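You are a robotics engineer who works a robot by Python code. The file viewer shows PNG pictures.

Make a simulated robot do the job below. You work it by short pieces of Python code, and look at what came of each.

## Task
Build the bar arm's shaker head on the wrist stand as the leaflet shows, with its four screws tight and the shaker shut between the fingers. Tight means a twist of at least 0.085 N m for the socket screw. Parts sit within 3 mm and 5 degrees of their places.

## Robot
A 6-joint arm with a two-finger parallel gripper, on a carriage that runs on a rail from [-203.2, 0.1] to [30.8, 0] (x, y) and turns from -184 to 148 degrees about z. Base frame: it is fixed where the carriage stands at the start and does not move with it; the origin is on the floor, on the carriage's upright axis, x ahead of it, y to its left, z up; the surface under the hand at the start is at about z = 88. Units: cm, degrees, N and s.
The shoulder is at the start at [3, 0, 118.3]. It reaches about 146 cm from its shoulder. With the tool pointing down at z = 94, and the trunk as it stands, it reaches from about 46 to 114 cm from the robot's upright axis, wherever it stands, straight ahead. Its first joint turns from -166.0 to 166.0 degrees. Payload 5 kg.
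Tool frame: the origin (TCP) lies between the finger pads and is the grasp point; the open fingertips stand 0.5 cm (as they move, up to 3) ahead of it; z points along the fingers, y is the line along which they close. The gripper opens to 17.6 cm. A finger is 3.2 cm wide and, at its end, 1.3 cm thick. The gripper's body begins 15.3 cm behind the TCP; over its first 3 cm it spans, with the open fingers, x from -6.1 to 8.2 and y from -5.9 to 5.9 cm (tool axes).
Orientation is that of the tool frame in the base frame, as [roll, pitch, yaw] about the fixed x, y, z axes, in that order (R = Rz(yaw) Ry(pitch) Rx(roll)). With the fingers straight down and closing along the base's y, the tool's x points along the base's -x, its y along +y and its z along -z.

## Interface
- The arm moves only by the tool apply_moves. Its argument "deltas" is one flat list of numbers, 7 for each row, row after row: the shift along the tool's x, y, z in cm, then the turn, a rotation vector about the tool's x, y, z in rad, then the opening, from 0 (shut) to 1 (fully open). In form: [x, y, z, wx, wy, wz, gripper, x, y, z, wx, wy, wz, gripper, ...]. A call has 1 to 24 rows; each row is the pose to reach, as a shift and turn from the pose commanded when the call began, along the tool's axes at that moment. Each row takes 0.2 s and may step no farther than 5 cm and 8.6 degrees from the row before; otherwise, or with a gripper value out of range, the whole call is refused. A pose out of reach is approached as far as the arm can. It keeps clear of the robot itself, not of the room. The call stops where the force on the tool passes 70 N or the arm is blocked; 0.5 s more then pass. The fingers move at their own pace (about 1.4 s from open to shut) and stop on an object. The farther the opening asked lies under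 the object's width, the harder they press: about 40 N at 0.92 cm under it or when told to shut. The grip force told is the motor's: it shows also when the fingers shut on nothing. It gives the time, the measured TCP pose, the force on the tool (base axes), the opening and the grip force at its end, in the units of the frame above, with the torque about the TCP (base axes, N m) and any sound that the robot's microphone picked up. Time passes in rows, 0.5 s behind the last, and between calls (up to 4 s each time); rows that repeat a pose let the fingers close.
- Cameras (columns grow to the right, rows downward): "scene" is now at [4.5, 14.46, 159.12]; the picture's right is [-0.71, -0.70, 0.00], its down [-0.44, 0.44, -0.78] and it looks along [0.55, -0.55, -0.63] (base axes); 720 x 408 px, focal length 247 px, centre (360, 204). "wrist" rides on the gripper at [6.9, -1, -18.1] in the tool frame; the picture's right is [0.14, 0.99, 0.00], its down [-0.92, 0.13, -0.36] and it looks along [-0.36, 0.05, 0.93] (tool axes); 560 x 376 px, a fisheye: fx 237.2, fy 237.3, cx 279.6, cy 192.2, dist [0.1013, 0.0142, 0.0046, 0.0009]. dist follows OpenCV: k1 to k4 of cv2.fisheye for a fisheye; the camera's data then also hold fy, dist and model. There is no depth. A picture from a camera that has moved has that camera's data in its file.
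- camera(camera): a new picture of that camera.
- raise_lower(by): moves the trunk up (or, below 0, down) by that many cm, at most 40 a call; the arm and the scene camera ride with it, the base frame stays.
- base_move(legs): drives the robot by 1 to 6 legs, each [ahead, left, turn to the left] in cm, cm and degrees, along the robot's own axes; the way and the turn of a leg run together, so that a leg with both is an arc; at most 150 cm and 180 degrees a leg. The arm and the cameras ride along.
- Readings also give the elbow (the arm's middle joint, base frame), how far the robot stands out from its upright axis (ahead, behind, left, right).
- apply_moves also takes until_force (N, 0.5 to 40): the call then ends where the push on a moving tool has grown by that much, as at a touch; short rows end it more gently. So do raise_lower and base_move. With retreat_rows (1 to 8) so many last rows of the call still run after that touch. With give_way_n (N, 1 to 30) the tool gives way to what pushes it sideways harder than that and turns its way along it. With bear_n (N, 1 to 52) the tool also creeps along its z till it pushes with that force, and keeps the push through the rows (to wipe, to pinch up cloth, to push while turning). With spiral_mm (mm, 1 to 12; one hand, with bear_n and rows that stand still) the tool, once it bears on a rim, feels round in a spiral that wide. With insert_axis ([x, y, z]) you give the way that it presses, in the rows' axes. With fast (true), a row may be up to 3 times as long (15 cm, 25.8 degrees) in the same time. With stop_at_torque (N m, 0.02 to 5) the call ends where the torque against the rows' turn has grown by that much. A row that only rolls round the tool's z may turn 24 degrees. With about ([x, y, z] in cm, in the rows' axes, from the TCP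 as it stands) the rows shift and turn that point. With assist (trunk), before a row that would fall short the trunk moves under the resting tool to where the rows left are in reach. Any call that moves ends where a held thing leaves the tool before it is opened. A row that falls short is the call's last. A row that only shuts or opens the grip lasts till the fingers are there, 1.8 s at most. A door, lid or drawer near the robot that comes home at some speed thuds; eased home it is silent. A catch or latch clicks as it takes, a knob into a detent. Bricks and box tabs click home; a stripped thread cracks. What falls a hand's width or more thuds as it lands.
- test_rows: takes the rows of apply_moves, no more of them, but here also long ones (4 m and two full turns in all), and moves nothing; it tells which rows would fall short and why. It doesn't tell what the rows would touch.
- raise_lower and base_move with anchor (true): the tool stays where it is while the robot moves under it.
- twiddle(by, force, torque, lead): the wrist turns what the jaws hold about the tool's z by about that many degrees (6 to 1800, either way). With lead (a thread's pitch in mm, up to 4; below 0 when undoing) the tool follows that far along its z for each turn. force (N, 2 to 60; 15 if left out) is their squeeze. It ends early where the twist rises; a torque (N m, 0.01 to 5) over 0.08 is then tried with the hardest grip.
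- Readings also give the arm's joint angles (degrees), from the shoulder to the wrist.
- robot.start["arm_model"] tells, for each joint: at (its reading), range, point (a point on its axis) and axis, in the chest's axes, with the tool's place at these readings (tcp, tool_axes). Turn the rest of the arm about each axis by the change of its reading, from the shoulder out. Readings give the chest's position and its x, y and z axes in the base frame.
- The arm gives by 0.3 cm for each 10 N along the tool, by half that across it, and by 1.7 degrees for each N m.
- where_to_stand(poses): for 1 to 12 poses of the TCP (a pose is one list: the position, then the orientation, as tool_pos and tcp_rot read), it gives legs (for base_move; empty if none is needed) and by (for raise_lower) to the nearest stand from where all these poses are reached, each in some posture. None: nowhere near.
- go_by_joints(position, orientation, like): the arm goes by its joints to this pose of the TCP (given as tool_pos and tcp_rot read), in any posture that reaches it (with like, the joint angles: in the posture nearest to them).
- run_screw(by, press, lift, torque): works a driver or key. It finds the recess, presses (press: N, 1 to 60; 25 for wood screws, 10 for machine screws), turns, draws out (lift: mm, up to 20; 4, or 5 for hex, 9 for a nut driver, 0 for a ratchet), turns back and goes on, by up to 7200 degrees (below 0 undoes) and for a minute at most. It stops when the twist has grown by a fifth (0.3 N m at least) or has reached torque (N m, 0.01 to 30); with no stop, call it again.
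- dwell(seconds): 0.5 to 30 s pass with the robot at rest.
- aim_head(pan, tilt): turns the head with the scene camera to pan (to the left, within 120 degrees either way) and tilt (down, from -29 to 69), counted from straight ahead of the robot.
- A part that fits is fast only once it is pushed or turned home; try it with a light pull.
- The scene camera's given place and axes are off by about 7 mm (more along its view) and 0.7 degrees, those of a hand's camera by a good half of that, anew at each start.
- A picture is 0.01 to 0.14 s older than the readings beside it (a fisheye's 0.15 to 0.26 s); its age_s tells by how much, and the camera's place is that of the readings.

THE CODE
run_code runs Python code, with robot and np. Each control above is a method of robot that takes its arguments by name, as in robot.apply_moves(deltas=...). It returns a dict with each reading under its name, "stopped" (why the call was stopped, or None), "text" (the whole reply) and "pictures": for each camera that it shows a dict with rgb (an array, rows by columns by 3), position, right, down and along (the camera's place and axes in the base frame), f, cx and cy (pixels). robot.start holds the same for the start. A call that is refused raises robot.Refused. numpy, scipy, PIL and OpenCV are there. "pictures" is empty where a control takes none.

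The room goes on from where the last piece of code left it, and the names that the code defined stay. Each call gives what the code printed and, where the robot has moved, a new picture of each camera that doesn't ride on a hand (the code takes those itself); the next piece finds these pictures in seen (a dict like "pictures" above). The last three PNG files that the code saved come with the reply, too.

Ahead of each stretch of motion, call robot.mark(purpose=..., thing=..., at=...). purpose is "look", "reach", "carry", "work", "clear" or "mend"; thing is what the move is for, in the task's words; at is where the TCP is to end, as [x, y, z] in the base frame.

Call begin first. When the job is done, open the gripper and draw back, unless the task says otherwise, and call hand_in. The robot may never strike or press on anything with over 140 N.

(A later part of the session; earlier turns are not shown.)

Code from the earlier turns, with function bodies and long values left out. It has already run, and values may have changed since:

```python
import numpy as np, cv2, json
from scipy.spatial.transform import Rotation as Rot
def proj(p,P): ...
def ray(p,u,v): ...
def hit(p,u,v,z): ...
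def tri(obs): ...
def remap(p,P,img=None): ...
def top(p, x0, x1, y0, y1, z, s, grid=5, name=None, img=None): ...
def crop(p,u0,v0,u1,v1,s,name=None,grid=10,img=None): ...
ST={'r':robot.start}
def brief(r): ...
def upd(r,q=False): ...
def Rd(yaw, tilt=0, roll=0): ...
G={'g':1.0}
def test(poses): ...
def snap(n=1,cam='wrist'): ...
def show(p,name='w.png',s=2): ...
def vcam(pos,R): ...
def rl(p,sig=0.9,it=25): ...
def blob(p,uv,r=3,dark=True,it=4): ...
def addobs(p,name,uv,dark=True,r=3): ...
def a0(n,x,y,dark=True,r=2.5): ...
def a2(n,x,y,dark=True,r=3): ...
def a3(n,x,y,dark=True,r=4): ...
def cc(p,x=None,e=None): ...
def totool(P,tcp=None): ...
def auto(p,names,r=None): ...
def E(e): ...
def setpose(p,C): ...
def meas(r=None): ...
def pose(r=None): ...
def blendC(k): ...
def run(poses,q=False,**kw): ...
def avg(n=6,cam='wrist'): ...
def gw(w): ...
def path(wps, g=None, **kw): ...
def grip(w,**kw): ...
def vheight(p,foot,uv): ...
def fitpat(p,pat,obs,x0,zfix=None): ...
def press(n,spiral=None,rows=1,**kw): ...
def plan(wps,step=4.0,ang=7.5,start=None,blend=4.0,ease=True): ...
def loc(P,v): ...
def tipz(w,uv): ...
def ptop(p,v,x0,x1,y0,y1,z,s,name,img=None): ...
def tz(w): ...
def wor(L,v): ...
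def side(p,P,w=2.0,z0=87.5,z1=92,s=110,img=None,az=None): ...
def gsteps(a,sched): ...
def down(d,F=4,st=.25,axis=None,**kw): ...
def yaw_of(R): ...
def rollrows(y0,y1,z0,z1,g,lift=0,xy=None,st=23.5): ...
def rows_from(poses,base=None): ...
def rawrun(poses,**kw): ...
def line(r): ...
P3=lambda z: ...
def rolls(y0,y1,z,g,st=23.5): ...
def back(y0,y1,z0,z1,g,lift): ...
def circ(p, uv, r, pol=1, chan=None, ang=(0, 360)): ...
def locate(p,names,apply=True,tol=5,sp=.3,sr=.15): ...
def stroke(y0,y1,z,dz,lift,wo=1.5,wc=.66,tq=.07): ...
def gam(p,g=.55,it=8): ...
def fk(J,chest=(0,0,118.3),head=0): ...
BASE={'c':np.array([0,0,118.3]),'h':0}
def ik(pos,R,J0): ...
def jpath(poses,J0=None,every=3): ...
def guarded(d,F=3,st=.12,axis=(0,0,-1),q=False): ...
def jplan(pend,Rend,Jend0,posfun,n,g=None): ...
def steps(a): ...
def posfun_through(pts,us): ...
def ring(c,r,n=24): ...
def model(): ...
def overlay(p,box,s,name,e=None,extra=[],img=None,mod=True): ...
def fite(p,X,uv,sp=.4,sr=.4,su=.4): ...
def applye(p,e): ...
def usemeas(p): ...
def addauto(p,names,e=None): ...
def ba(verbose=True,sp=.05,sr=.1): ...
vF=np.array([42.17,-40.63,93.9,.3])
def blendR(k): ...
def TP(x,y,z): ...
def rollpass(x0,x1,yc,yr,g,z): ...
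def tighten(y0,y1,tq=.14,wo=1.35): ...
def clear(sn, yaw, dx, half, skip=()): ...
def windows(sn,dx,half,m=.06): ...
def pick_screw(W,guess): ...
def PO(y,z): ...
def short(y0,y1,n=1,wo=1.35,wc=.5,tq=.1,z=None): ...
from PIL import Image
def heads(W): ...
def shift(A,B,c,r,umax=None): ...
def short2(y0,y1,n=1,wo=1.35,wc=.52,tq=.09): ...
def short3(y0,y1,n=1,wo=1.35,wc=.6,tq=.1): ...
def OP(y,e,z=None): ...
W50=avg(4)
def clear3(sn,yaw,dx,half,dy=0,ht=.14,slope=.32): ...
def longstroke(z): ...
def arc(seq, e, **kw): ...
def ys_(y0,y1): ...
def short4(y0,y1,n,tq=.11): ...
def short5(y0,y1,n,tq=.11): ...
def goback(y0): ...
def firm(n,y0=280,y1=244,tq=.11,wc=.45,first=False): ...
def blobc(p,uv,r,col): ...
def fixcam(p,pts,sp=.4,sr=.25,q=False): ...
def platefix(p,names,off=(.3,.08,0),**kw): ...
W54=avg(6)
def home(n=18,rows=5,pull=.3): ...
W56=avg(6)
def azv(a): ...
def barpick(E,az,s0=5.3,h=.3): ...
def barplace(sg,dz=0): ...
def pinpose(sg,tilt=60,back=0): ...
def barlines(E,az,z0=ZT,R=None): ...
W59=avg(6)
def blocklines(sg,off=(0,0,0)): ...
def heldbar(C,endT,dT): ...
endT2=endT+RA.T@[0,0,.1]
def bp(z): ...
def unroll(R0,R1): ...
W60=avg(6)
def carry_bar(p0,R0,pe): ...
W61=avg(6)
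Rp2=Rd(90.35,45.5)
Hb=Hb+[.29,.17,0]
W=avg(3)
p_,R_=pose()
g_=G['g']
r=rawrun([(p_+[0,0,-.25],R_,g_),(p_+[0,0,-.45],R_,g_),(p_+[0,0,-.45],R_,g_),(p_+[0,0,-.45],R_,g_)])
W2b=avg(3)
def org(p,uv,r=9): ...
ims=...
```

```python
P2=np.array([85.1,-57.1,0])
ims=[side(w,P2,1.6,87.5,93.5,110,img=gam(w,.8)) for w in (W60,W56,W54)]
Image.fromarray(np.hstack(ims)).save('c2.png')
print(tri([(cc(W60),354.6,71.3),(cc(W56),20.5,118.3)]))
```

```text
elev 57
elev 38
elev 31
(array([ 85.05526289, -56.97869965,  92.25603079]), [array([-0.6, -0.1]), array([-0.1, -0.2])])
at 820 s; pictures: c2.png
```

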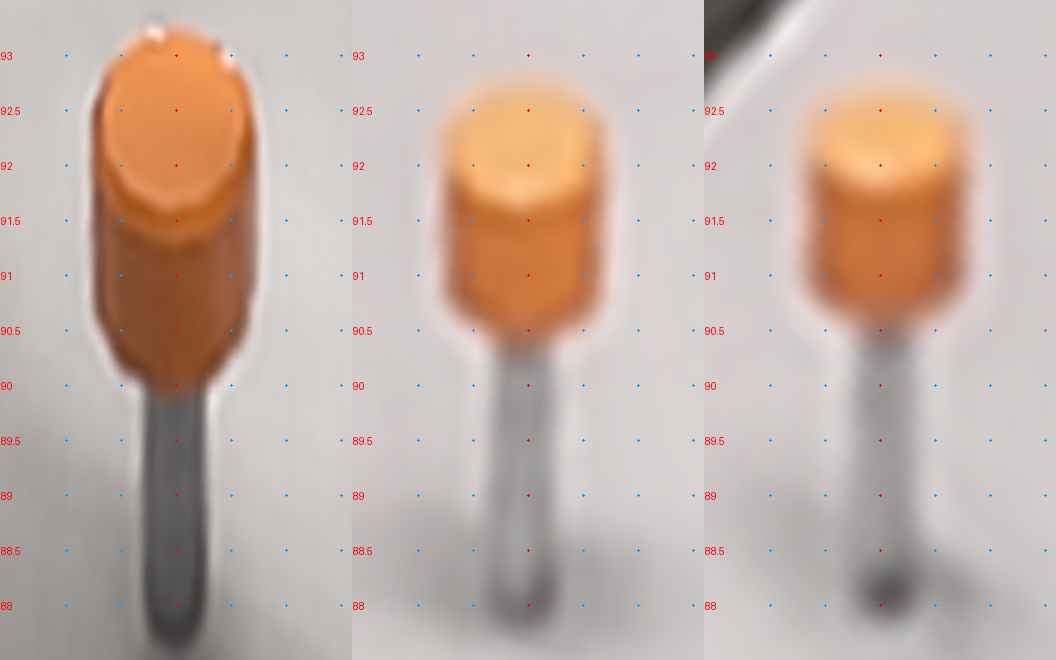

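```python
robot.mark(purpose="clear",thing="finger",at=[48.3,-47,104])
p_,R_=pose(); r=rawrun([(p_+[0,0,.3],R_,gw(2.7))]); line(r)
cp,cR=ST['C']; ST['C']=(cp+[-.08,.03,-.2],cR); p_,R_=pose()
gT=np.array([-.54,0,2.89]); pd=np.array([np.sin(np.radians(10)),0,np.cos(np.radians(10))])
Rk=Rd(180,-10); pk=np.array([85.08,-57.05,91.33])-Rk@gT; print(pk)
robot.mark(purpose="reach",thing="lock pin",at=[float(v) for v in pk])
a=path([(p_-R_[:,2]*5,R_),((66,-52,104),Rd(130,18)),(pk+[-.5,0,6.5],Rd(177,-8)),(pk+[.3,0,3],Rk)],blend=3)
J=jpath(a)
r=run(a); robot.dwell(seconds=.5)
W62=avg(6); Image.fromarray(W62['rgb']).resize((1120,752),Image.BICUBIC).save('w.png')
def circle3(c,n,r):
    n=np.array(n,float); a_=np.cross(n,[.3,.5,.81]); a_/=np.linalg.norm(a_); b_=np.cross(n,a_); t=np.linspace(0,2*np.pi,25)
    return list(np.array(c)+r*(np.cos(t)[:,None]*a_+np.sin(t)[:,None]*b_))
def pinlines(tip,d): tip=np.array(tip,float); d=np.array(d,float); return [circle3(tip,d,.28),circle3(tip-d*2.83,d,.72),circle3(tip-d*4.08,d,.64)]
overlay(W62,np.array([245,135,305,205]),11,'c.png',extra=pinlines([85.08,-57.05,88.12],[0,0,-1]),img=gam(W62,.8),mod=False)
```

```text
t 820.9 pos [48.25, -43.09, 100.26] yaw 90.5 F [-0.4, 0.3, 0.5] M [-0.02, 0.0, 0.01] w 2.69 gf 0.1  []
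[ 84.04636058 -57.05        94.08232439]
rows 19 min [ 37.  46.   0.  73.   2.  46. -43.] max [56. 52.  0. 97. 24. 81. 20.] step [3. 1. 0. 4. 3. 4. 7.] end [ 37.  52.   0.  74.   8.  46. -43.]
t 825.2 pos [84.27, -57.22, 97.0] rot [-179.9, 9.9, -179.8] F [0.0, -0.7, -0.7] M [0.0, -0.03, -0.02] w 2.69 gf 0.0 J [37.1, 52.6, 0.0, 74.0, 8.1, 45.8, -42.4] stop: None
  > joints allow a turn about the tool's z of: [210.0, -130.0]
   M-C [-0.08 -0.17 -0.08] [-0.1   0.1   0.18]
at 826 s; pictures: scene, w.png, c.png
```

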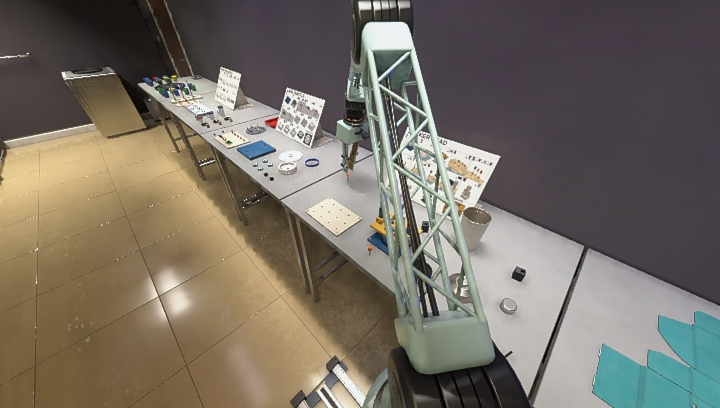

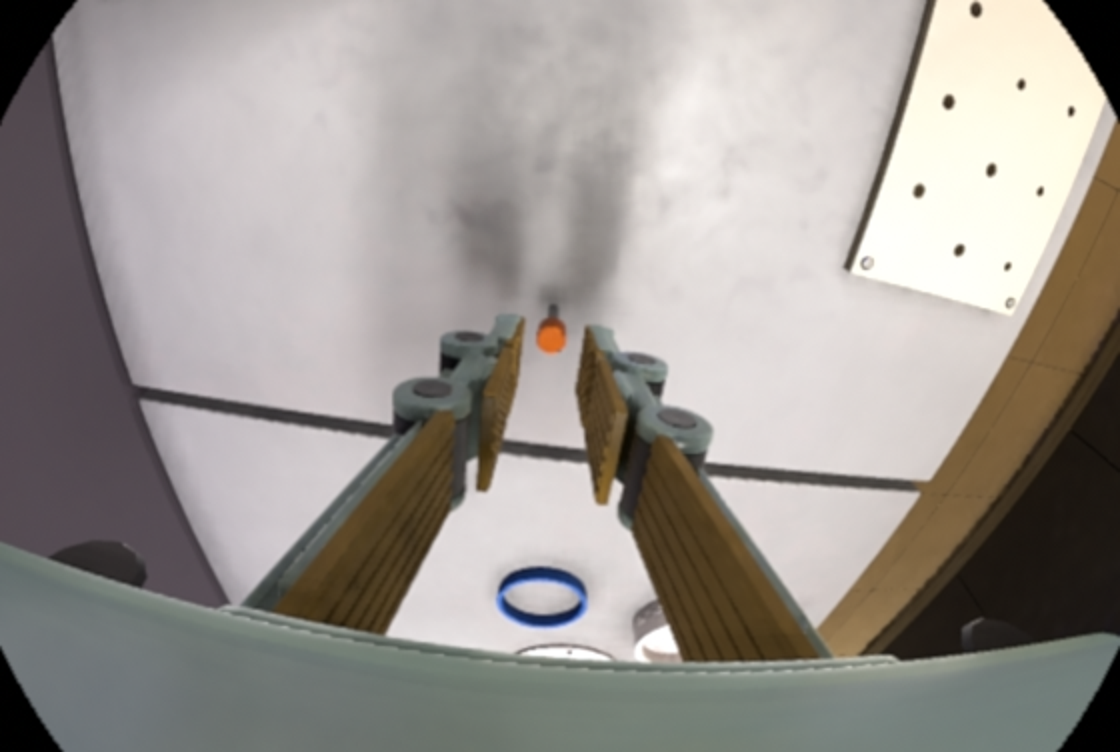

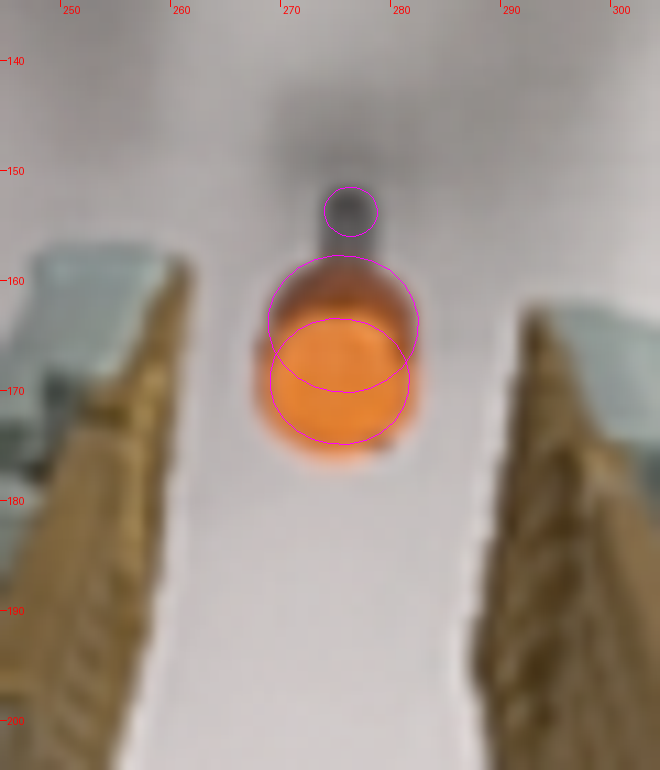

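```python
pk=pk+[0,-.03,.08]
r=run(path([(pk+[0,0,1.3],Rk),(pk,Rk)],step=1.8,blend=.6))
W=avg(4); overlay(W,np.array([245,150,305,210]),11,'c.png',extra=pinlines(pk+Rk@(gT+3.21*pd+[0,-.03,0]),[0,0,-1]),img=gam(W,.8),mod=False)
print(blobc(W,(274,183),13,(1,0,-1)))
```

```text
t 826.8 pos [83.87, -57.16, 94.11] rot [-179.9, 9.9, -179.8] F [-0.2, 0.2, 0.9] M [-0.03, 0.03, -0.04] w 2.69 gf 0.2 J [37.2, 53.8, 0.0, 75.2, 8.5, 43.4, -43.1] stop: None
  > joints allow a turn about the tool's z of: [210.0, -130.0]
   M-C [-0.18 -0.08 -0.05] [-0.1   0.1   0.18]
[274.03614191 186.28632935]
at 827 s; pictures: scene, c.png
```

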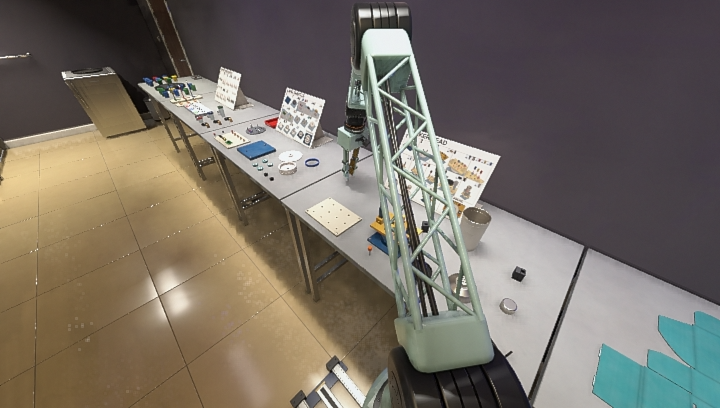

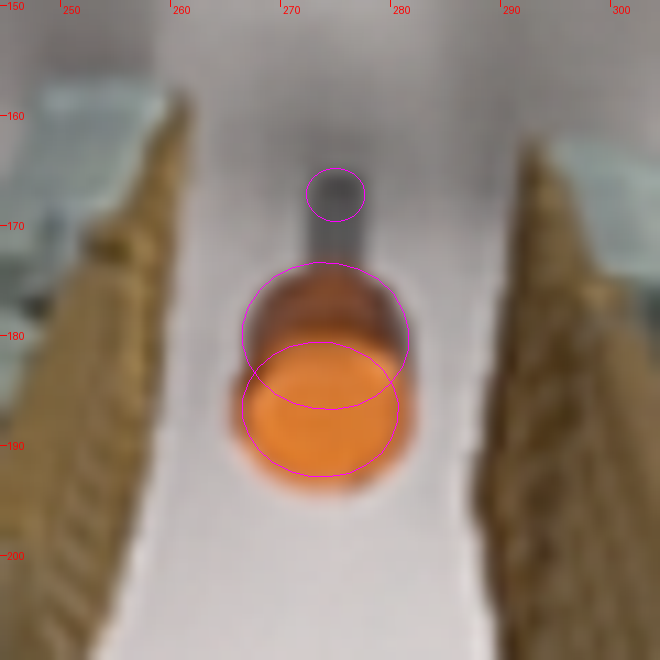

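```python
r=rawrun([(pk,Rk,gw(.55))]); line(r)
Wg=avg(3)
robot.mark(purpose="carry",thing="lock pin",at=[48.35,-35.5,96.1])
r=run(path([(pk+[0,0,3],Rk),(pk+[0,6,9],Rk)],blend=2)); m0=meas(); print(r['text'])
r=robot.base_move(legs=[[-23,0,0]]); upd(r,q=True); print(r['text']); print(list(r.keys()))
```

```text
t 828.0 pos [83.94, -57.09, 94.07] yaw -179.9 F [-0.1, -0.2, 0.2] M [0.01, -0.03, -0.01] w 1.49 gf 31.8  ['mean force: [-0.08, 0.2, -0.16]']
t 829.7 pos [84.03, -51.28, 103.02] rot [-179.9, 9.9, -179.9] F [0.5, 0.5, 0.1] M [-0.01, -0.02, 0.01] w 1.49 gf 33.1 J [34.2, 46.5, 0.0, 79.3, 7.5, 46.2, -39.1] stop: None
  > joints allow a turn about the tool's z of: [210.0, -130.0]
   M-C [-0.02 -0.2  -0.14] [-0.1   0.1   0.08]
time: 829.7
tool_pos: [84.03, -51.28, 103.02]
tcp_rot: [-179.9, 9.9, -179.9]
ft_force: [0.5, 0.5, 0.1]
moment: [-0.01, -0.02, 0.01]
width: 1.49
gripper_force: 33.1
joint angles: [34.2, 46.5, 0.0, 79.3, 7.5, 46.2, -39.1]
elbow: [44.56, -28.11, 159.75]
joints allow a turn about the tool's z of: [210.0, -130.0]
trunk travel left (down, up): [-15.0, 20.0]
robot x, y, heading: [-0.06, -0.11, -0.1]
stands out: [87.1, 226.2, 35.3, 58.2]
chest position: [0.02, 0.11, 118.33]
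chest axes: [[1.0, 0.0, 0.0], [0.0, 1.0, 0.0], [0.0, 0.0, 1.0]]
head pan, tilt: [-45.2, 38.7]
time: 831.7
tool_pos: [60.87, -51.25, 102.91]
tcp_rot: [-179.7, 9.9, -179.9]
ft_force: [0.3, -0.5, -0.4]
moment: [-0.02, 0.0, 0.02]
width: 1.49
gripper_force: 32.4
joint angles: [34.1, 46.4, 0.0, 79.6, 7.3, 45.7, -39.0]
elbow: [21.52, -27.88, 159.55]
trunk travel left (down, up): [-15.0, 20.0]
robot x, y, heading: [-23.43, 0.04, 0.2]
stands out: [87.1, 203.2, 35.3, 58.0]
chest position: [-23.02, -0.12, 118.38]
chest axes: [[1.0, 0.0, -0.0001], [0.0, 1.0, 0.0], [0.0001, 0.0, 1.0]]
head pan, tilt: [-45.2, 38.7]
['stopped', 'text', 'time', 'tool_pos', 'tcp_rot', 'ft_force', 'moment', 'width', 'gripper_force', 'joint angles', 'elbow', 'trunk travel left (down, up)', 'robot x, y, heading', 'stands out', 'chest position', 'chest axes', 'head pan, tilt', 'pictures']
at 832 s; pictures: scene
```

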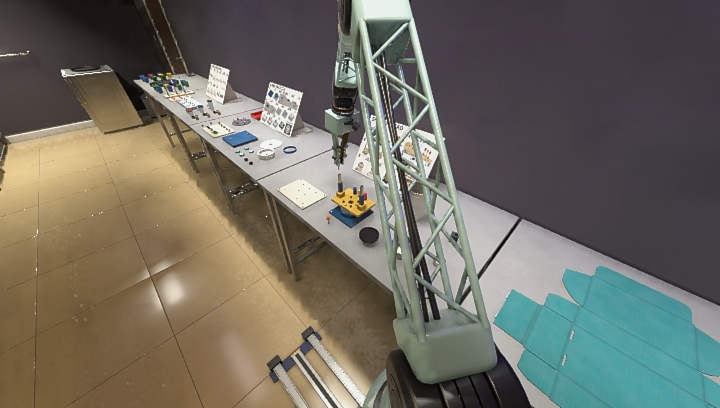

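```python
BASE['c']=np.array([-23.07,0,118.3]); cp,cR=ST['C']; ST['C']=(cp+[-23.12,-.15,-.15],cR)
Ri=Rd(270.3,80); tipT=gT+3.21*pd
def pinat(sg,gap,off=(0,0,0),R=None): R=Ri if R is None else R; return wor([sg*6.2,1.5+gap,1.2],vF)+off-R@tipT
hv=pinat(1,1.3,(0,0,-.0)); print(hv, pose()[0])
p_,R_=pose()
pf=posfun_through([p_,np.array([61,-42,104.5]),np.array([57,-31,102]),hv+[1.2,1.8,1.5],hv],[0,.3,.6,.88,1])
a=jplan(hv,Ri,[2,55,0,118,-95,78,-5],pf,22); print(steps(a)); J=jpath(a); print(np.round(J[::3]))
print([tuple(np.round(x+R@tipT).astype(int)) for x,R,_ in a[::2]])
r=test(a)
```

```text
[ 48.3240358  -31.83533275  96.13363942] [ 60.92636058 -51.23       103.01232439]
[ 34.  47.   0.  79.   8.  46. -39.] [ -1.  59.   0. 114. -88.  80.  -7.]
max step 2.58 6.84
None
rows 22 min [ -1.  47.   0.  63. -88.  49. -38.] max [ 33.  59.   0. 114.   6.  85.  -7.] step [3. 1. 0. 6. 7. 6. 5.] end [ -1.  59.   0. 114. -88.  80.  -7.]
[[ 33.  47.   0.  78.   6.  49. -38.]
 [ 27.  51.   0.  68.  -7.  67. -35.]
 [ 20.  55.   0.  63. -19.  80. -36.]
 [ 12.  56.   0.  68. -31.  85. -35.]
 [  5.  56.   0.  79. -45.  84. -32.]
 [  1.  56.   0.  96. -62.  80. -23.]
 [ -1.  58.   0. 111. -82.  79. -11.]
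 [ -1.  59.   0. 114. -88.  80.  -7.]]
[(np.int64(62), np.int64(-51), np.int64(97)), (np.int64(61), np.int64(-48), np.int64(98)), (np.int64(60), np.int64(-45), np.int64(99)), (np.int64(59), np.int64(-42), np.int64(99)), (np.int64(57), np.int64(-38), np.int64(99)), (np.int64(55), np.int64(-35), np.int64(99)), (np.int64(53), np.int64(-35), np.int64(98)), (np.int64(50), np.int64(-35), np.int64(97)), (np.int64(48), np.int64(-36), np.int64(96)), (np.int64(48), np.int64(-37), np.int64(95)), (np.int64(48), np.int64(-38), np.int64(95))]
every row is in reach
at 832 s; pictures: scene
```

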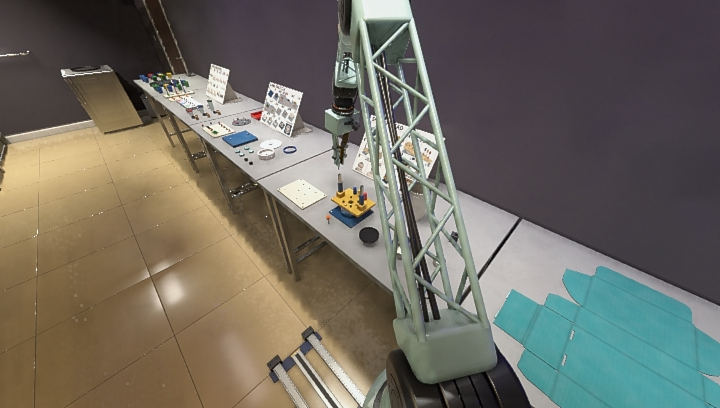

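```python
def handgap(poses,P,w=1.5):
    P=np.array(P,float); out=[]
    for x,R,*_ in poses:
        q=(P-x)@R; z=q[:,2]
        hy=np.minimum(w/2+1.4+.35*np.clip(3-z,0,None),np.maximum(6.5,w/2+3)); body=z<-15
        ex=np.where(body,np.maximum(q[:,0]-11,-7-q[:,0]),np.abs(q[:,0])-2.3); ey=np.abs(q[:,1])-np.where(body,7.5,hy); ez=z-3
        d=np.sqrt(np.maximum(ex,0)**2+np.maximum(ey,0)**2+np.maximum(ez,0)**2)
        db=np.sqrt(np.maximum(np.maximum(q[:,0]-11,-7-q[:,0]),0)**2+np.maximum(np.abs(q[:,1])-7.5,0)**2+np.maximum(z+15,0)**2)
        out.append(min(d.min(),db.min()))
    return np.round(out,1)
BARS=[wor([sg*6.2+i*.7,j*.7,z],vF) for sg in(-1,1) for i in(-1,1) for j in(-1,1) for z in np.arange(0,11.1,1)]
PIN1=[[43.3,-29.2,z] for z in (89,91,92.3)]
print(handgap(a,BARS)); print(handgap(a,PIN1))
r=run(a); robot.dwell(seconds=.5)
W63=avg(6); Image.fromarray(W63['rgb']).resize((1120,752),Image.BICUBIC).save('w.png')
def facelines(sg,off=(0,0,0)):
    return [[wor([sg*6.2+i*1.35,1.5,z],vF)+off for i,z in ((-1,2.4),(-1,0),(1,0),(1,2.4),(-1,2.4))],circle3(wor([sg*6.2,1.5,1.2],vF)+off,[0,1,0],.35)]
p_,R_=pose()
overlay(W63,np.array([250,135,300,205]),12,'c.png',extra=facelines(1)+pinlines(p_+R_@(tipT+[0,-.03,0]),R_@pd),img=gam(W63,.7),mod=False)
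crop(W63,255,145,295,195,18,'c2.png',img=gam(W63,.6,20),grid=5)
```

```text
[10.4 10.2  9.9  9.4  8.8  8.3  8.   7.6  7.6  7.9  8.2  8.2  7.7  7.1  6.6  6.2  6.1  6.1  5.4  4.9  4.7  4.7]
[26.1 25.3 24.2 23.3 22.3 21.4 20.5 19.2 17.7 16.1 14.7 13.3 11.9 10.1  8.2  6.5  5.2  4.   3.   2.4  2.3  2.2]
t 836.3 pos [48.2, -31.71, 96.0] rot [179.5, -80.4, -89.0] F [0.6, -0.2, 0.0] M [-0.02, -0.02, -0.02] w 1.49 gf 32.6 J [-0.8, 59.2, 0.0, 114.0, -88.4, 80.6, -6.9] stop: None
  > joints allow a turn about the tool's z of: [180.0, -160.0]
   M-C [-0.12  0.13 -0.13] [-0.4   0.08  0.21]
at 837 s; pictures: scene, w.png, c.png, c2.png
```

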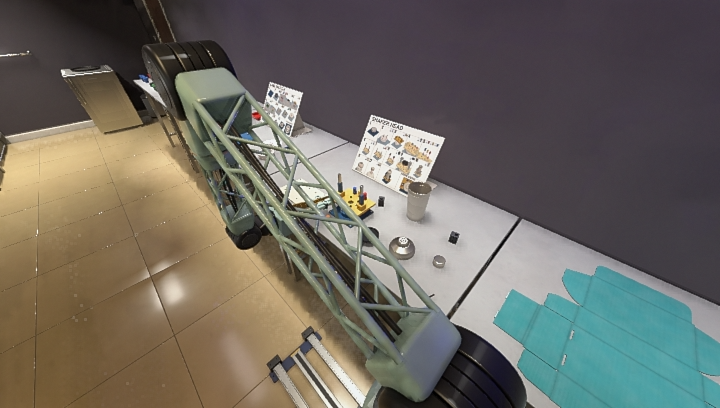

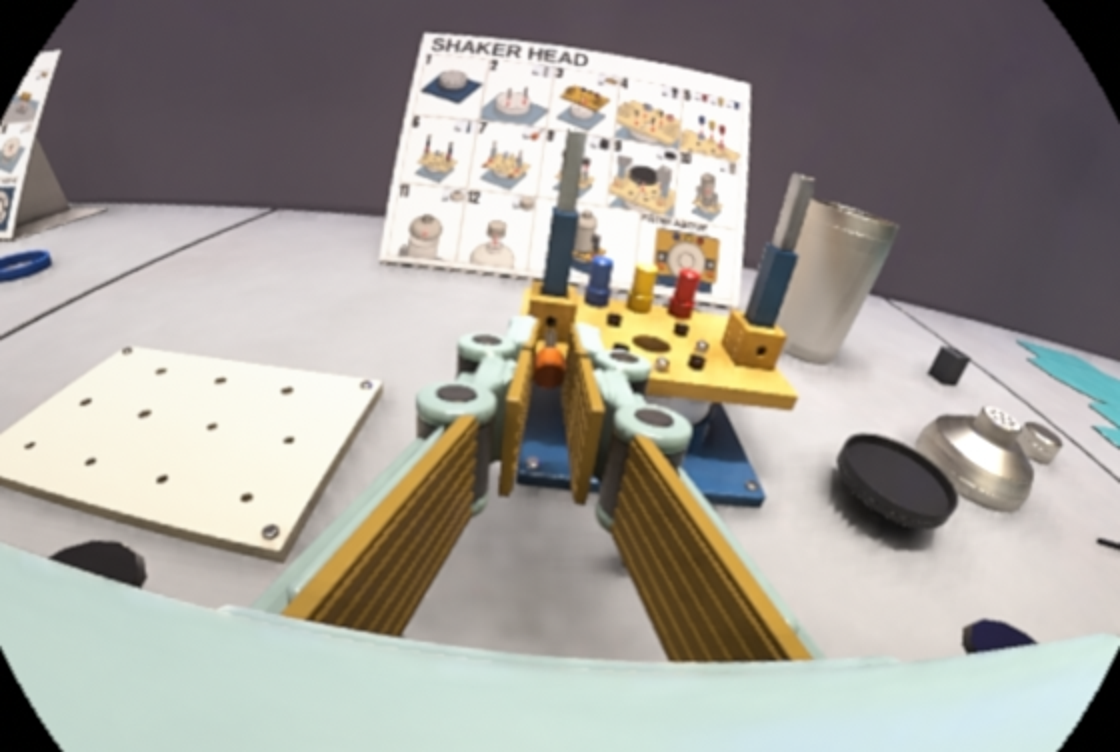

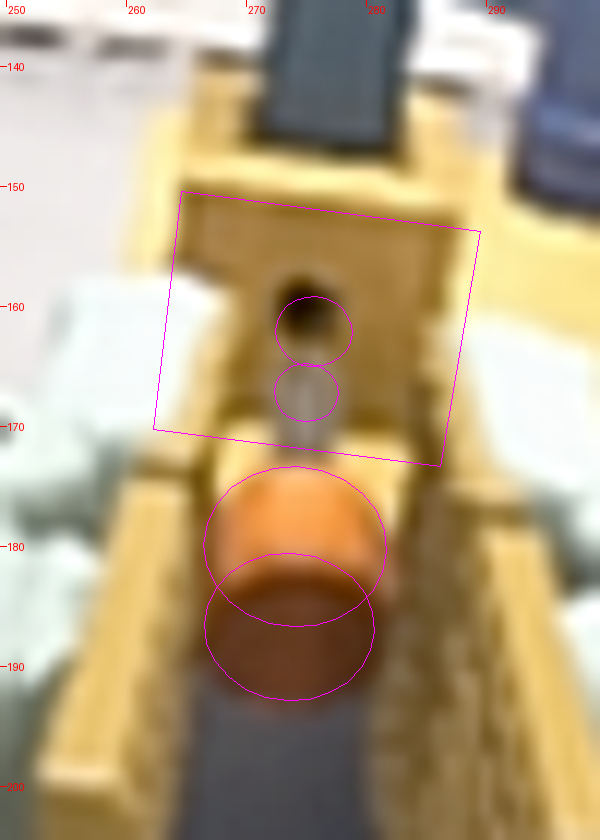

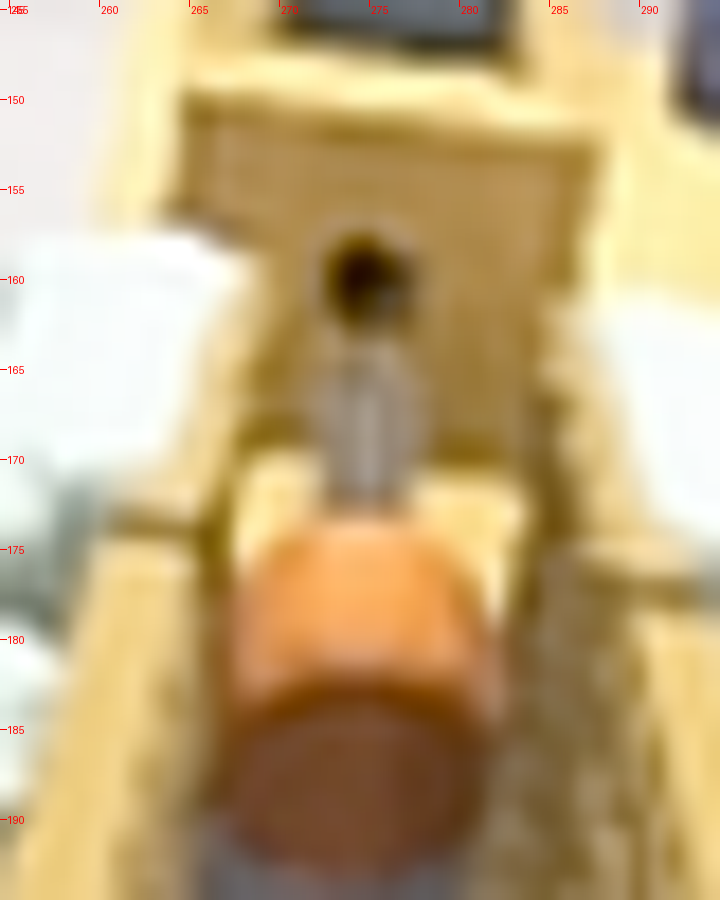

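```python
def hitplane(q,u,v,P,n):
    d=ray(q,u,v); o=np.asarray(q['position']); return o+d*((np.array(P)-o)@n)/(d@n)
ny=np.array([-np.sin(np.radians(.3)),np.cos(np.radians(.3)),0])
F0=wor([6.2,1.5,1.2],vF)+[0,-.1,0]
Hp=hitplane(cc(W63),274.9,160.2,F0,ny); print(Hp,F0)
Ri2=Rd(270.1,79.7); tT=tipT+[0,-.035,0]
def pp(gap): return Hp+ny*gap-Ri2@tT
r=run(path([(pp(.7),Ri2),(pp(.35),Ri2)],step=1,blend=.3))
r=guarded(3.4,F=5,st=.2,axis=-ny)
print('tip depth',(Hp-(pose()[0]+Ri2@tT))@ny)
W=avg(4); crop(W,255,145,295,195,18,'c2.png',img=gam(W,.6,20),grid=5)
```

```text
[ 48.47869894 -39.19694687  95.27938728] [ 48.36206107 -39.19755759  95.1       ]
t 837.8 pos [48.36, -32.87, 96.27] rot [-178.6, -80.1, -91.1] F [-0.2, -0.2, 0.7] M [0.01, -0.05, 0.01] w 1.49 gf 32.5 J [0.1, 58.8, 0.0, 113.8, -89.1, 80.2, -7.2] stop: None
  > joints allow a turn about the tool's z of: [180.0, -160.0]
   M-C [-0.07  0.02 -0.07] [-0.4  -0.24  0.18]
t 841.8 pos [48.35, -36.03, 96.17] yaw -91.1 F [-0.5, 0.7, 0.1] M [0.0, 0.0, 0.01] w 1.49 gf 32.9 stopped in row 17: the force on the tool changed by as much as was asked; the commanded pose now lies on the row's line, as far along as the tool got []
   C [ 48.45 -36.05  96.34]
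tip depth 2.80990432386356
at 842 s; pictures: scene, c2.png
```

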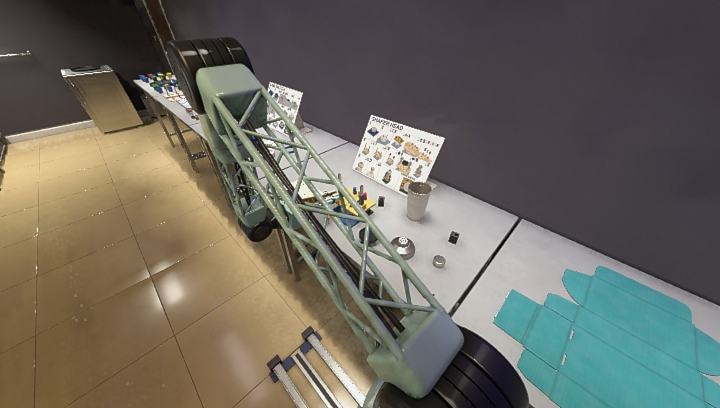

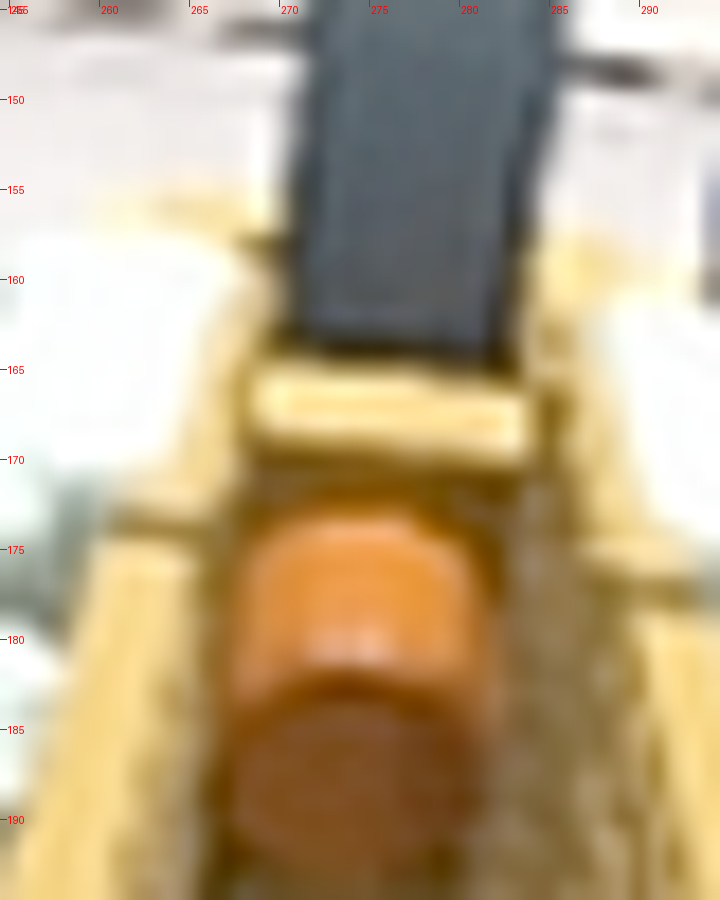

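```python
robot.mark(purpose="work",thing="lock pin",at=[48.35,-36.1,96.2])
def home_ax(ax,n=16,rows=5,pull=.3):
    # ax: world direction of the push
    p_,R_=pose(); g_=G['g']; m0=meas()[0]; ax=np.array(ax,float)
    r=rawrun([(p_,R_,g_)]*rows,bear_n=n,insert_axis=[float(v) for v in R_.T@ax]); line(r)
    d=(np.array(r['tool_pos'])-m0)@ax; F=-np.array(r['ft_force'])@ax; print('moved',round(d,2),'F',F)
    c=p_+ax*d; ST['C']=(c+ax*(.03*F+.08),R_)
    r=rawrun([(c-ax*pull*.3,R_,g_),(c-ax*pull,R_,g_),(c-ax*pull,R_,g_)]); line(r); return r
r=home_ax(-ny)
W2c=avg(4); crop(W2c,255,145,295,195,18,'c2.png',img=gam(W2c,.6,20),grid=5); print(shift(W,W2c,(276,166),5),shift(W,W2c,(274,182),6))
```

```text
t 842.9 pos [48.46, -35.98, 96.17] yaw -90.4 F [-4.5, 15.7, -1.6] M [0.16, 0.04, -0.03] w 1.49 gf 32.4  ['mean force: [-2.21, 12.16, -0.44]']
moved -0.05 F 15.723346625525988
t 843.7 pos [48.36, -35.91, 96.26] yaw -91.1 F [0.2, 1.6, -0.6] M [0.02, 0.01, 0.0] w 1.49 gf 32.8  []
[-0.04  0.23] [0.   0.69]
at 844 s; pictures: scene, c2.png
```

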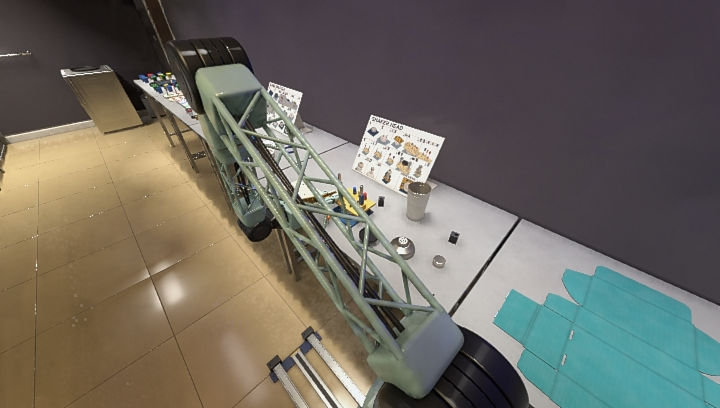

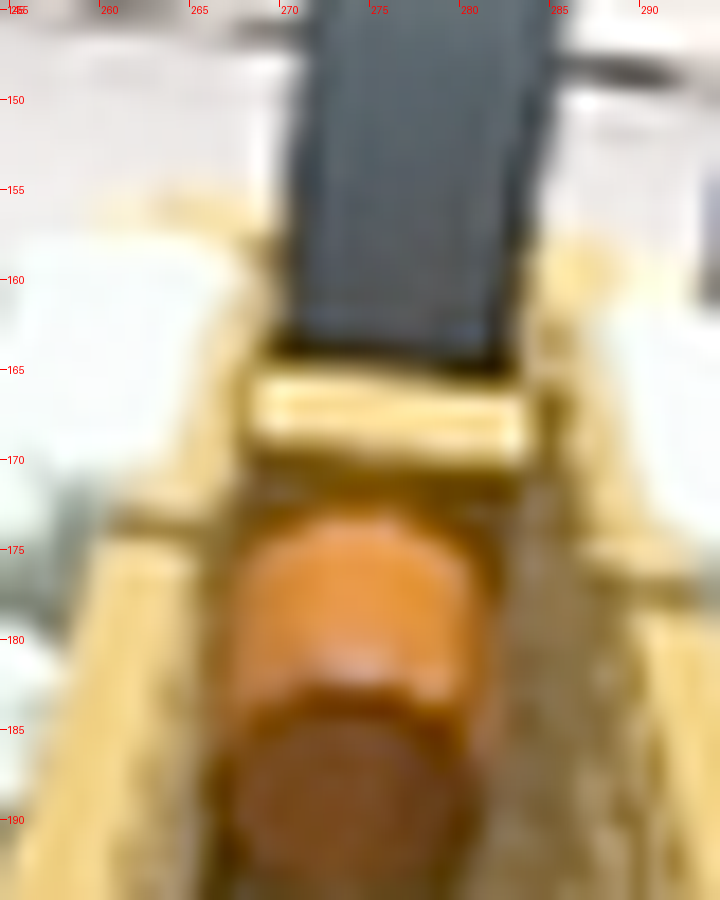

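```python
off=Hp-wor([6.2,1.5,1.2],vF); print(off, pose()[0]+Ri2@tT)
topl=[[wor([6.2+i*1.35,j,2.4],vF)+off for i,j in ((-1,1.5),(-1,.75),(1,.75),(1,1.5))]]
overlay(W,np.array([255,150,295,200]),16,'c.png',extra=facelines(1,off)+topl+pinlines(Hp-ny*2.83,-ny),img=gam(W,.7),mod=False)
```

```text
[ 0.11663787 -0.09938928  0.17938728] [ 48.49158193 -41.6573941   95.27938728]
at 844 s; pictures: c.png
```

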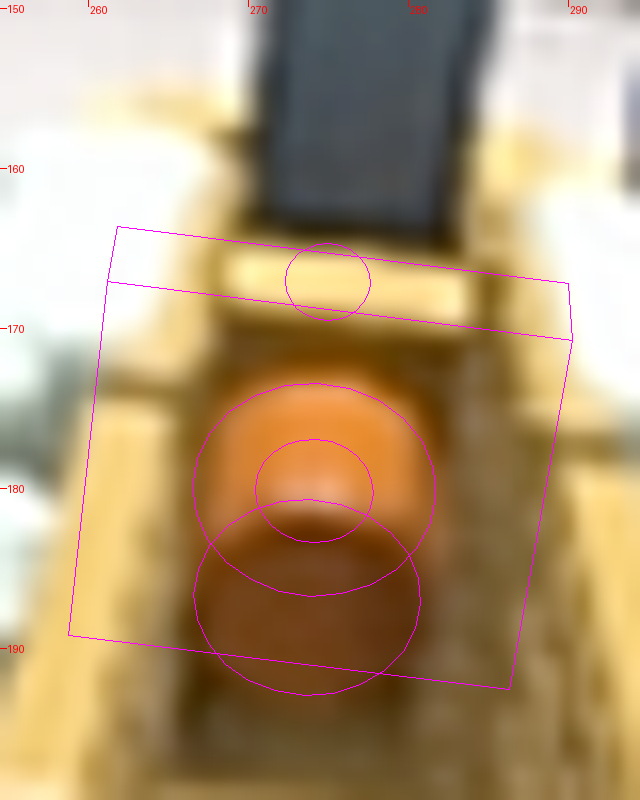

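```python
p_,R_=pose(); g_=G['g']; ST['C']=(p_-ny*.4,R_); p_,R_=pose()
r=rawrun([(p_+ny*.25,R_,g_),(p_+ny*.45,R_,g_),(p_+ny*.45,R_,g_),(p_+ny*.45,R_,g_)]); line(r)
W2d=avg(4); print(shift(W2c,W2d,(276,166),5),shift(W2c,W2d,(274,182),6))
```

```text
t 844.5 pos [48.36, -35.37, 96.27] yaw -90.9 F [-2.1, 0.1, -0.2] M [0.01, 0.01, -0.08] w 1.49 gf 32.2  ['mean force: [-1.47, -0.03, 0.52]']
[-0.19  1.23] [-0. -0.]
at 845 s; pictures: scene
```

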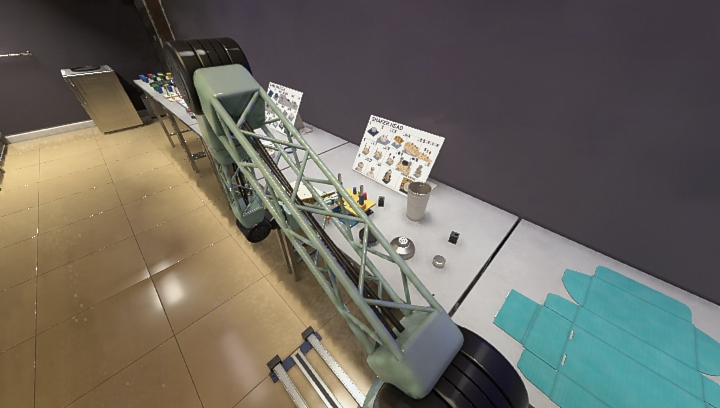

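```python
r=guarded(.9,F=6,st=.15,axis=-ny)
p_,R_=pose(); m0=meas()[0]
r=rawrun([(p_,R_,g_)]*7,bear_n=27,insert_axis=[float(v) for v in R_.T@(-ny)]); line(r); print(r['text'].split('\n')[-2:])
W2e=avg(4); print(shift(W2c,W2e,(276,166),5),shift(W2c,W2e,(274,182),6)); crop(W2e,255,145,295,195,18,'c2.png',img=gam(W2e,.6,20),grid=5)
```

```text
t 846.5 pos [48.35, -35.89, 96.3] yaw -90.9 F [-1.4, -0.1, 0.5] M [0.03, 0.04, -0.05] w 1.49 gf 32.7 stopped in row 6: the force on the tool changed by as much as was asked; the commanded pose now lies on the row's line, as far along as the tool got []
   C [ 48.45 -36.17  96.34]
t 848.0 pos [48.37, -36.29, 96.21] yaw -89.9 F [-5.6, 27.0, -2.1] M [0.27, 0.08, 0.02] w 1.49 gf 32.4  ['mean force: [-5.07, 21.7, -1.19]']
['chest axes: [[1.0, 0.0003, 0.0001], [-0.0003, 1.0, -0.0009], [-0.0001, 0.0009, 1.0]]', 'head pan, tilt: [-45.2, 38.7]']
[-0.04  0.38] [-0.04  0.51]
at 848 s; pictures: scene, c2.png
```

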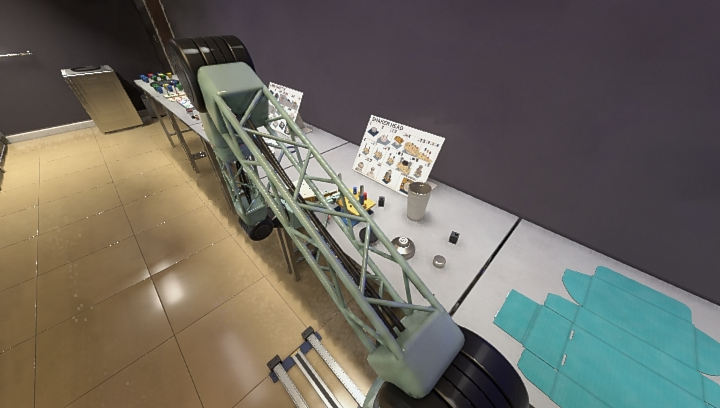

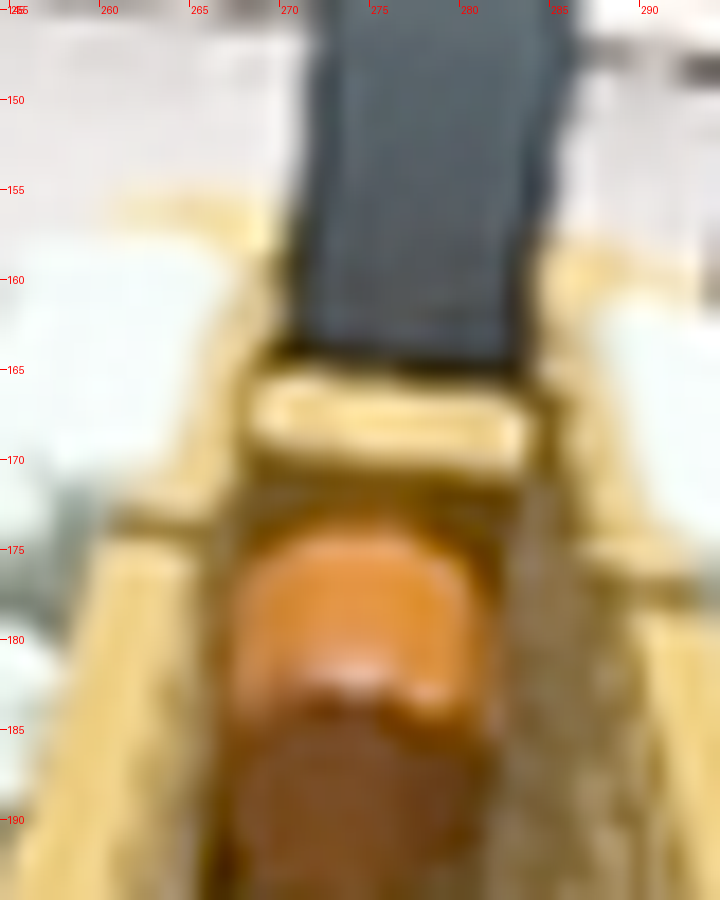

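```python
robot.mark(purpose="clear",thing="lock pin",at=[48.3,-31,97])
c=p_.copy(); ST['C']=(c-ny*1.25,R_)
r=rawrun([(c-ny*.7,R_,g_),(c-ny*.2,R_,g_),(c-ny*.2,R_,g_)]); line(r)
if r['ft_force'][1]>8:
    ST['C']=(c-ny*.45,R_); r=rawrun([(c-ny*.2,R_,g_),(c-ny*.2,R_,g_)]); line(r)
r=rawrun([(c-ny*.2,R_,gw(2.7))]); line(r)
r=run(path([(c+ny*3.2+[0,0,.4],R_)],step=2)); robot.dwell(seconds=.5)
W64=avg(6); crop(W64,250,135,300,205,12,'c.png',img=gam(W64,.6,15))
```

```text
t 848.7 pos [48.37, -36.28, 96.2] yaw -90.9 F [-0.7, 3.9, -1.0] M [0.05, -0.01, 0.05] w 1.49 gf 32.8  []
t 849.9 pos [48.38, -36.25, 96.2] yaw -91.2 F [0.0, -0.2, 0.0] M [-0.02, -0.01, 0.03] w 2.74 gf 0.1  ['mean force: [-0.15, 0.81, 0.13]']
t 851.2 pos [48.49, -32.49, 96.69] rot [-178.7, -80.1, -91.1] F [0.5, 0.0, -0.6] M [-0.03, 0.01, -0.04] w 2.74 gf 0.0 J [-0.2, 58.6, 0.0, 113.9, -88.8, 80.2, -7.4] stop: None
  > joints allow a turn about the tool's z of: [180.0, -160.0]
   M-C [ 0.06  0.48 -0.05] [-0.4  -0.22  0.08]
at 852 s; pictures: scene, c.png
```

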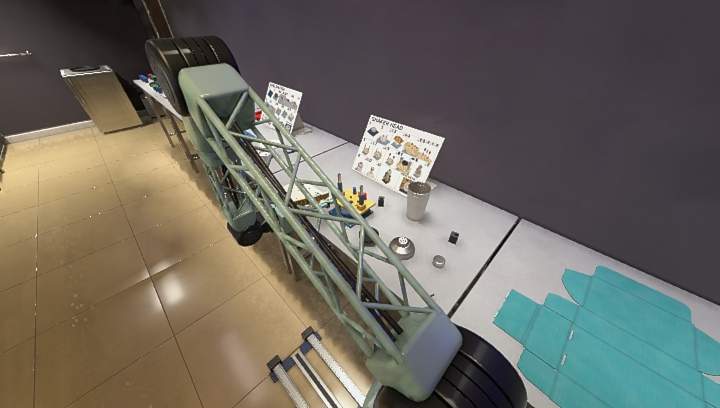

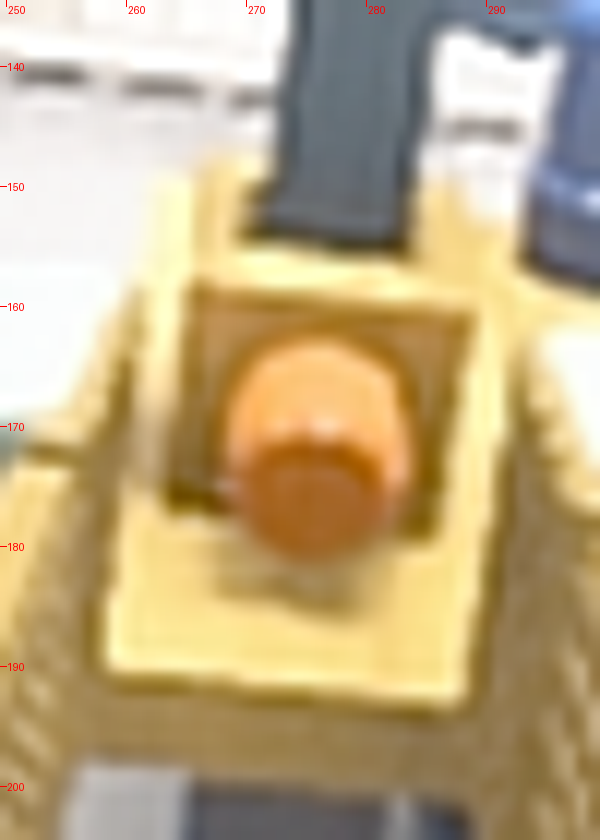

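```python
cp,cR=ST['C']; ST['C']=(cp+[0,.4,-.05],cR)
P1=np.array([43.25,-29.15,91.33]); p_,R_=pose()
for yw in (270,245,225,200):
    Rk=Rd(yw,-10); pk=P1-Rk@gT
    pf=posfun_through([p_,np.array([46.5,-29.5,100.5]),pk+[.5,0,6.5],pk+[0,0,3]],[0,.35,.8,1])
    a=jplan(pk+[0,0,3],Rk,[25,38,0,115,15,45,180-25-yw],pf,18); steps(a); J=jpath(a)
    print(yw,handgap(a+[(pk,Rk)],BARS,2.7).min(),handgap(a,PIN1,2.7).min(), round(sum(np.degrees(Rot.from_matrix(a[i][1].T@a[i+1][1]).magnitude()) for i in range(len(a)-1))))
```

```text
[ -0.  58.   0. 114. -89.  80.  -8.] [  30.   38.    0.  109.   14.   39. -131.]
max step 1.48 9.56
rows 18 min [  -0.   38.    0.   89.  -85.   39. -131.] max [ 30.  58.   0. 112.  14.  79. -13.] step [ 3.  2.  0.  5.  9.  8. 12.] end [  30.   38.    0.  109.   14.   39. -131.]
270 2.4 1.9 118
[ -0.  58.   0. 114. -89.  80.  -8.] [  30.   36.    0.  113.   18.   33. -111.]
max step 1.48 9.44
rows 18 min [  -0.   36.    0.   90.  -84.   33. -111.] max [ 30.  57.   0. 113.  18.  79. -13.] step [ 3.  2.  0.  5. 10.  9. 11.] end [  30.   36.    0.  113.   18.   33. -111.]
245 2.0 1.9 116
[ -0.  58.   0. 114. -89.  80.  -8.] [ 30.  35.   0. 116.  21.  28. -94.]
max step 1.48 9.4
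rows 18 min [ -0.  35.   0.  90. -84.  28. -94.] max [ 30.  57.   0. 116.  21.  79. -13.] step [ 3.  2.  0.  5. 10.  9. 10.] end [ 30.  35.   0. 116.  21.  28. -94.]
225 2.1 1.9 118
[ -0.  58.   0. 114. -89.  80.  -8.] [ 29.  34.   0. 119.  21.  22. -68.]
max step 1.48 9.32
rows 18 min [ -0.  34.   0.  92. -84.  22. -68.] max [ 29.  57.   0. 119.  21.  79. -12.] step [ 3.  2.  0.  5. 10.  9.  9.] end [ 29.  34.   0. 119.  21.  22. -68.]
200 2.6 1.9 122
at 852 s; pictures: none, as the robot has not moved
```

```python
Rk=Rd(270,-10); pk=P1-Rk@gT
robot.mark(purpose="reach",thing="lock pin",at=[float(v) for v in pk])
a=path([((47,-29.5,99.5),Rd(270,55)),(pk+[.8,0,6.5],Rd(270,8)),(pk+[0,.3,3],Rk)],blend=3,ang=7); J=jpath(a); print(handgap(a,BARS,2.7).min(),handgap(a,PIN1,2.7).min())
r=run(a); robot.dwell(seconds=.5)
W65=avg(6); Image.fromarray(W65['rgb']).resize((1120,752),Image.BICUBIC).save('w.png')
overlay(W65,np.array([245,135,305,205]),11,'c.png',extra=pinlines([43.25,-29.15,88.12],[0,0,-1]),img=gam(W65,.8),mod=False)
```

```text
rows 16 min [  -0.   33.    0.  109.  -88.   30. -131.] max [ 29.  56.   0. 118.  14.  76.  -9.] step [ 3.  4.  0.  2. 14.  7. 16.] end [  29.   38.    0.  109.   14.   39. -131.]
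4.3 1.8
t 855.4 pos [43.32, -30.09, 96.97] rot [179.9, 9.7, -90.1] F [-0.1, 0.1, -0.2] M [-0.04, 0.03, -0.01] w 2.74 gf 0.2 J [29.3, 37.9, 0.0, 109.3, 13.6, 38.5, -130.2] stop: None
  > joints allow a turn about the tool's z of: [300.0, -40.0]
   M-C [ 0.07 -0.21 -0.11] [-0.3   0.1  -0.08]
at 856 s; pictures: scene, w.png, c.png
```

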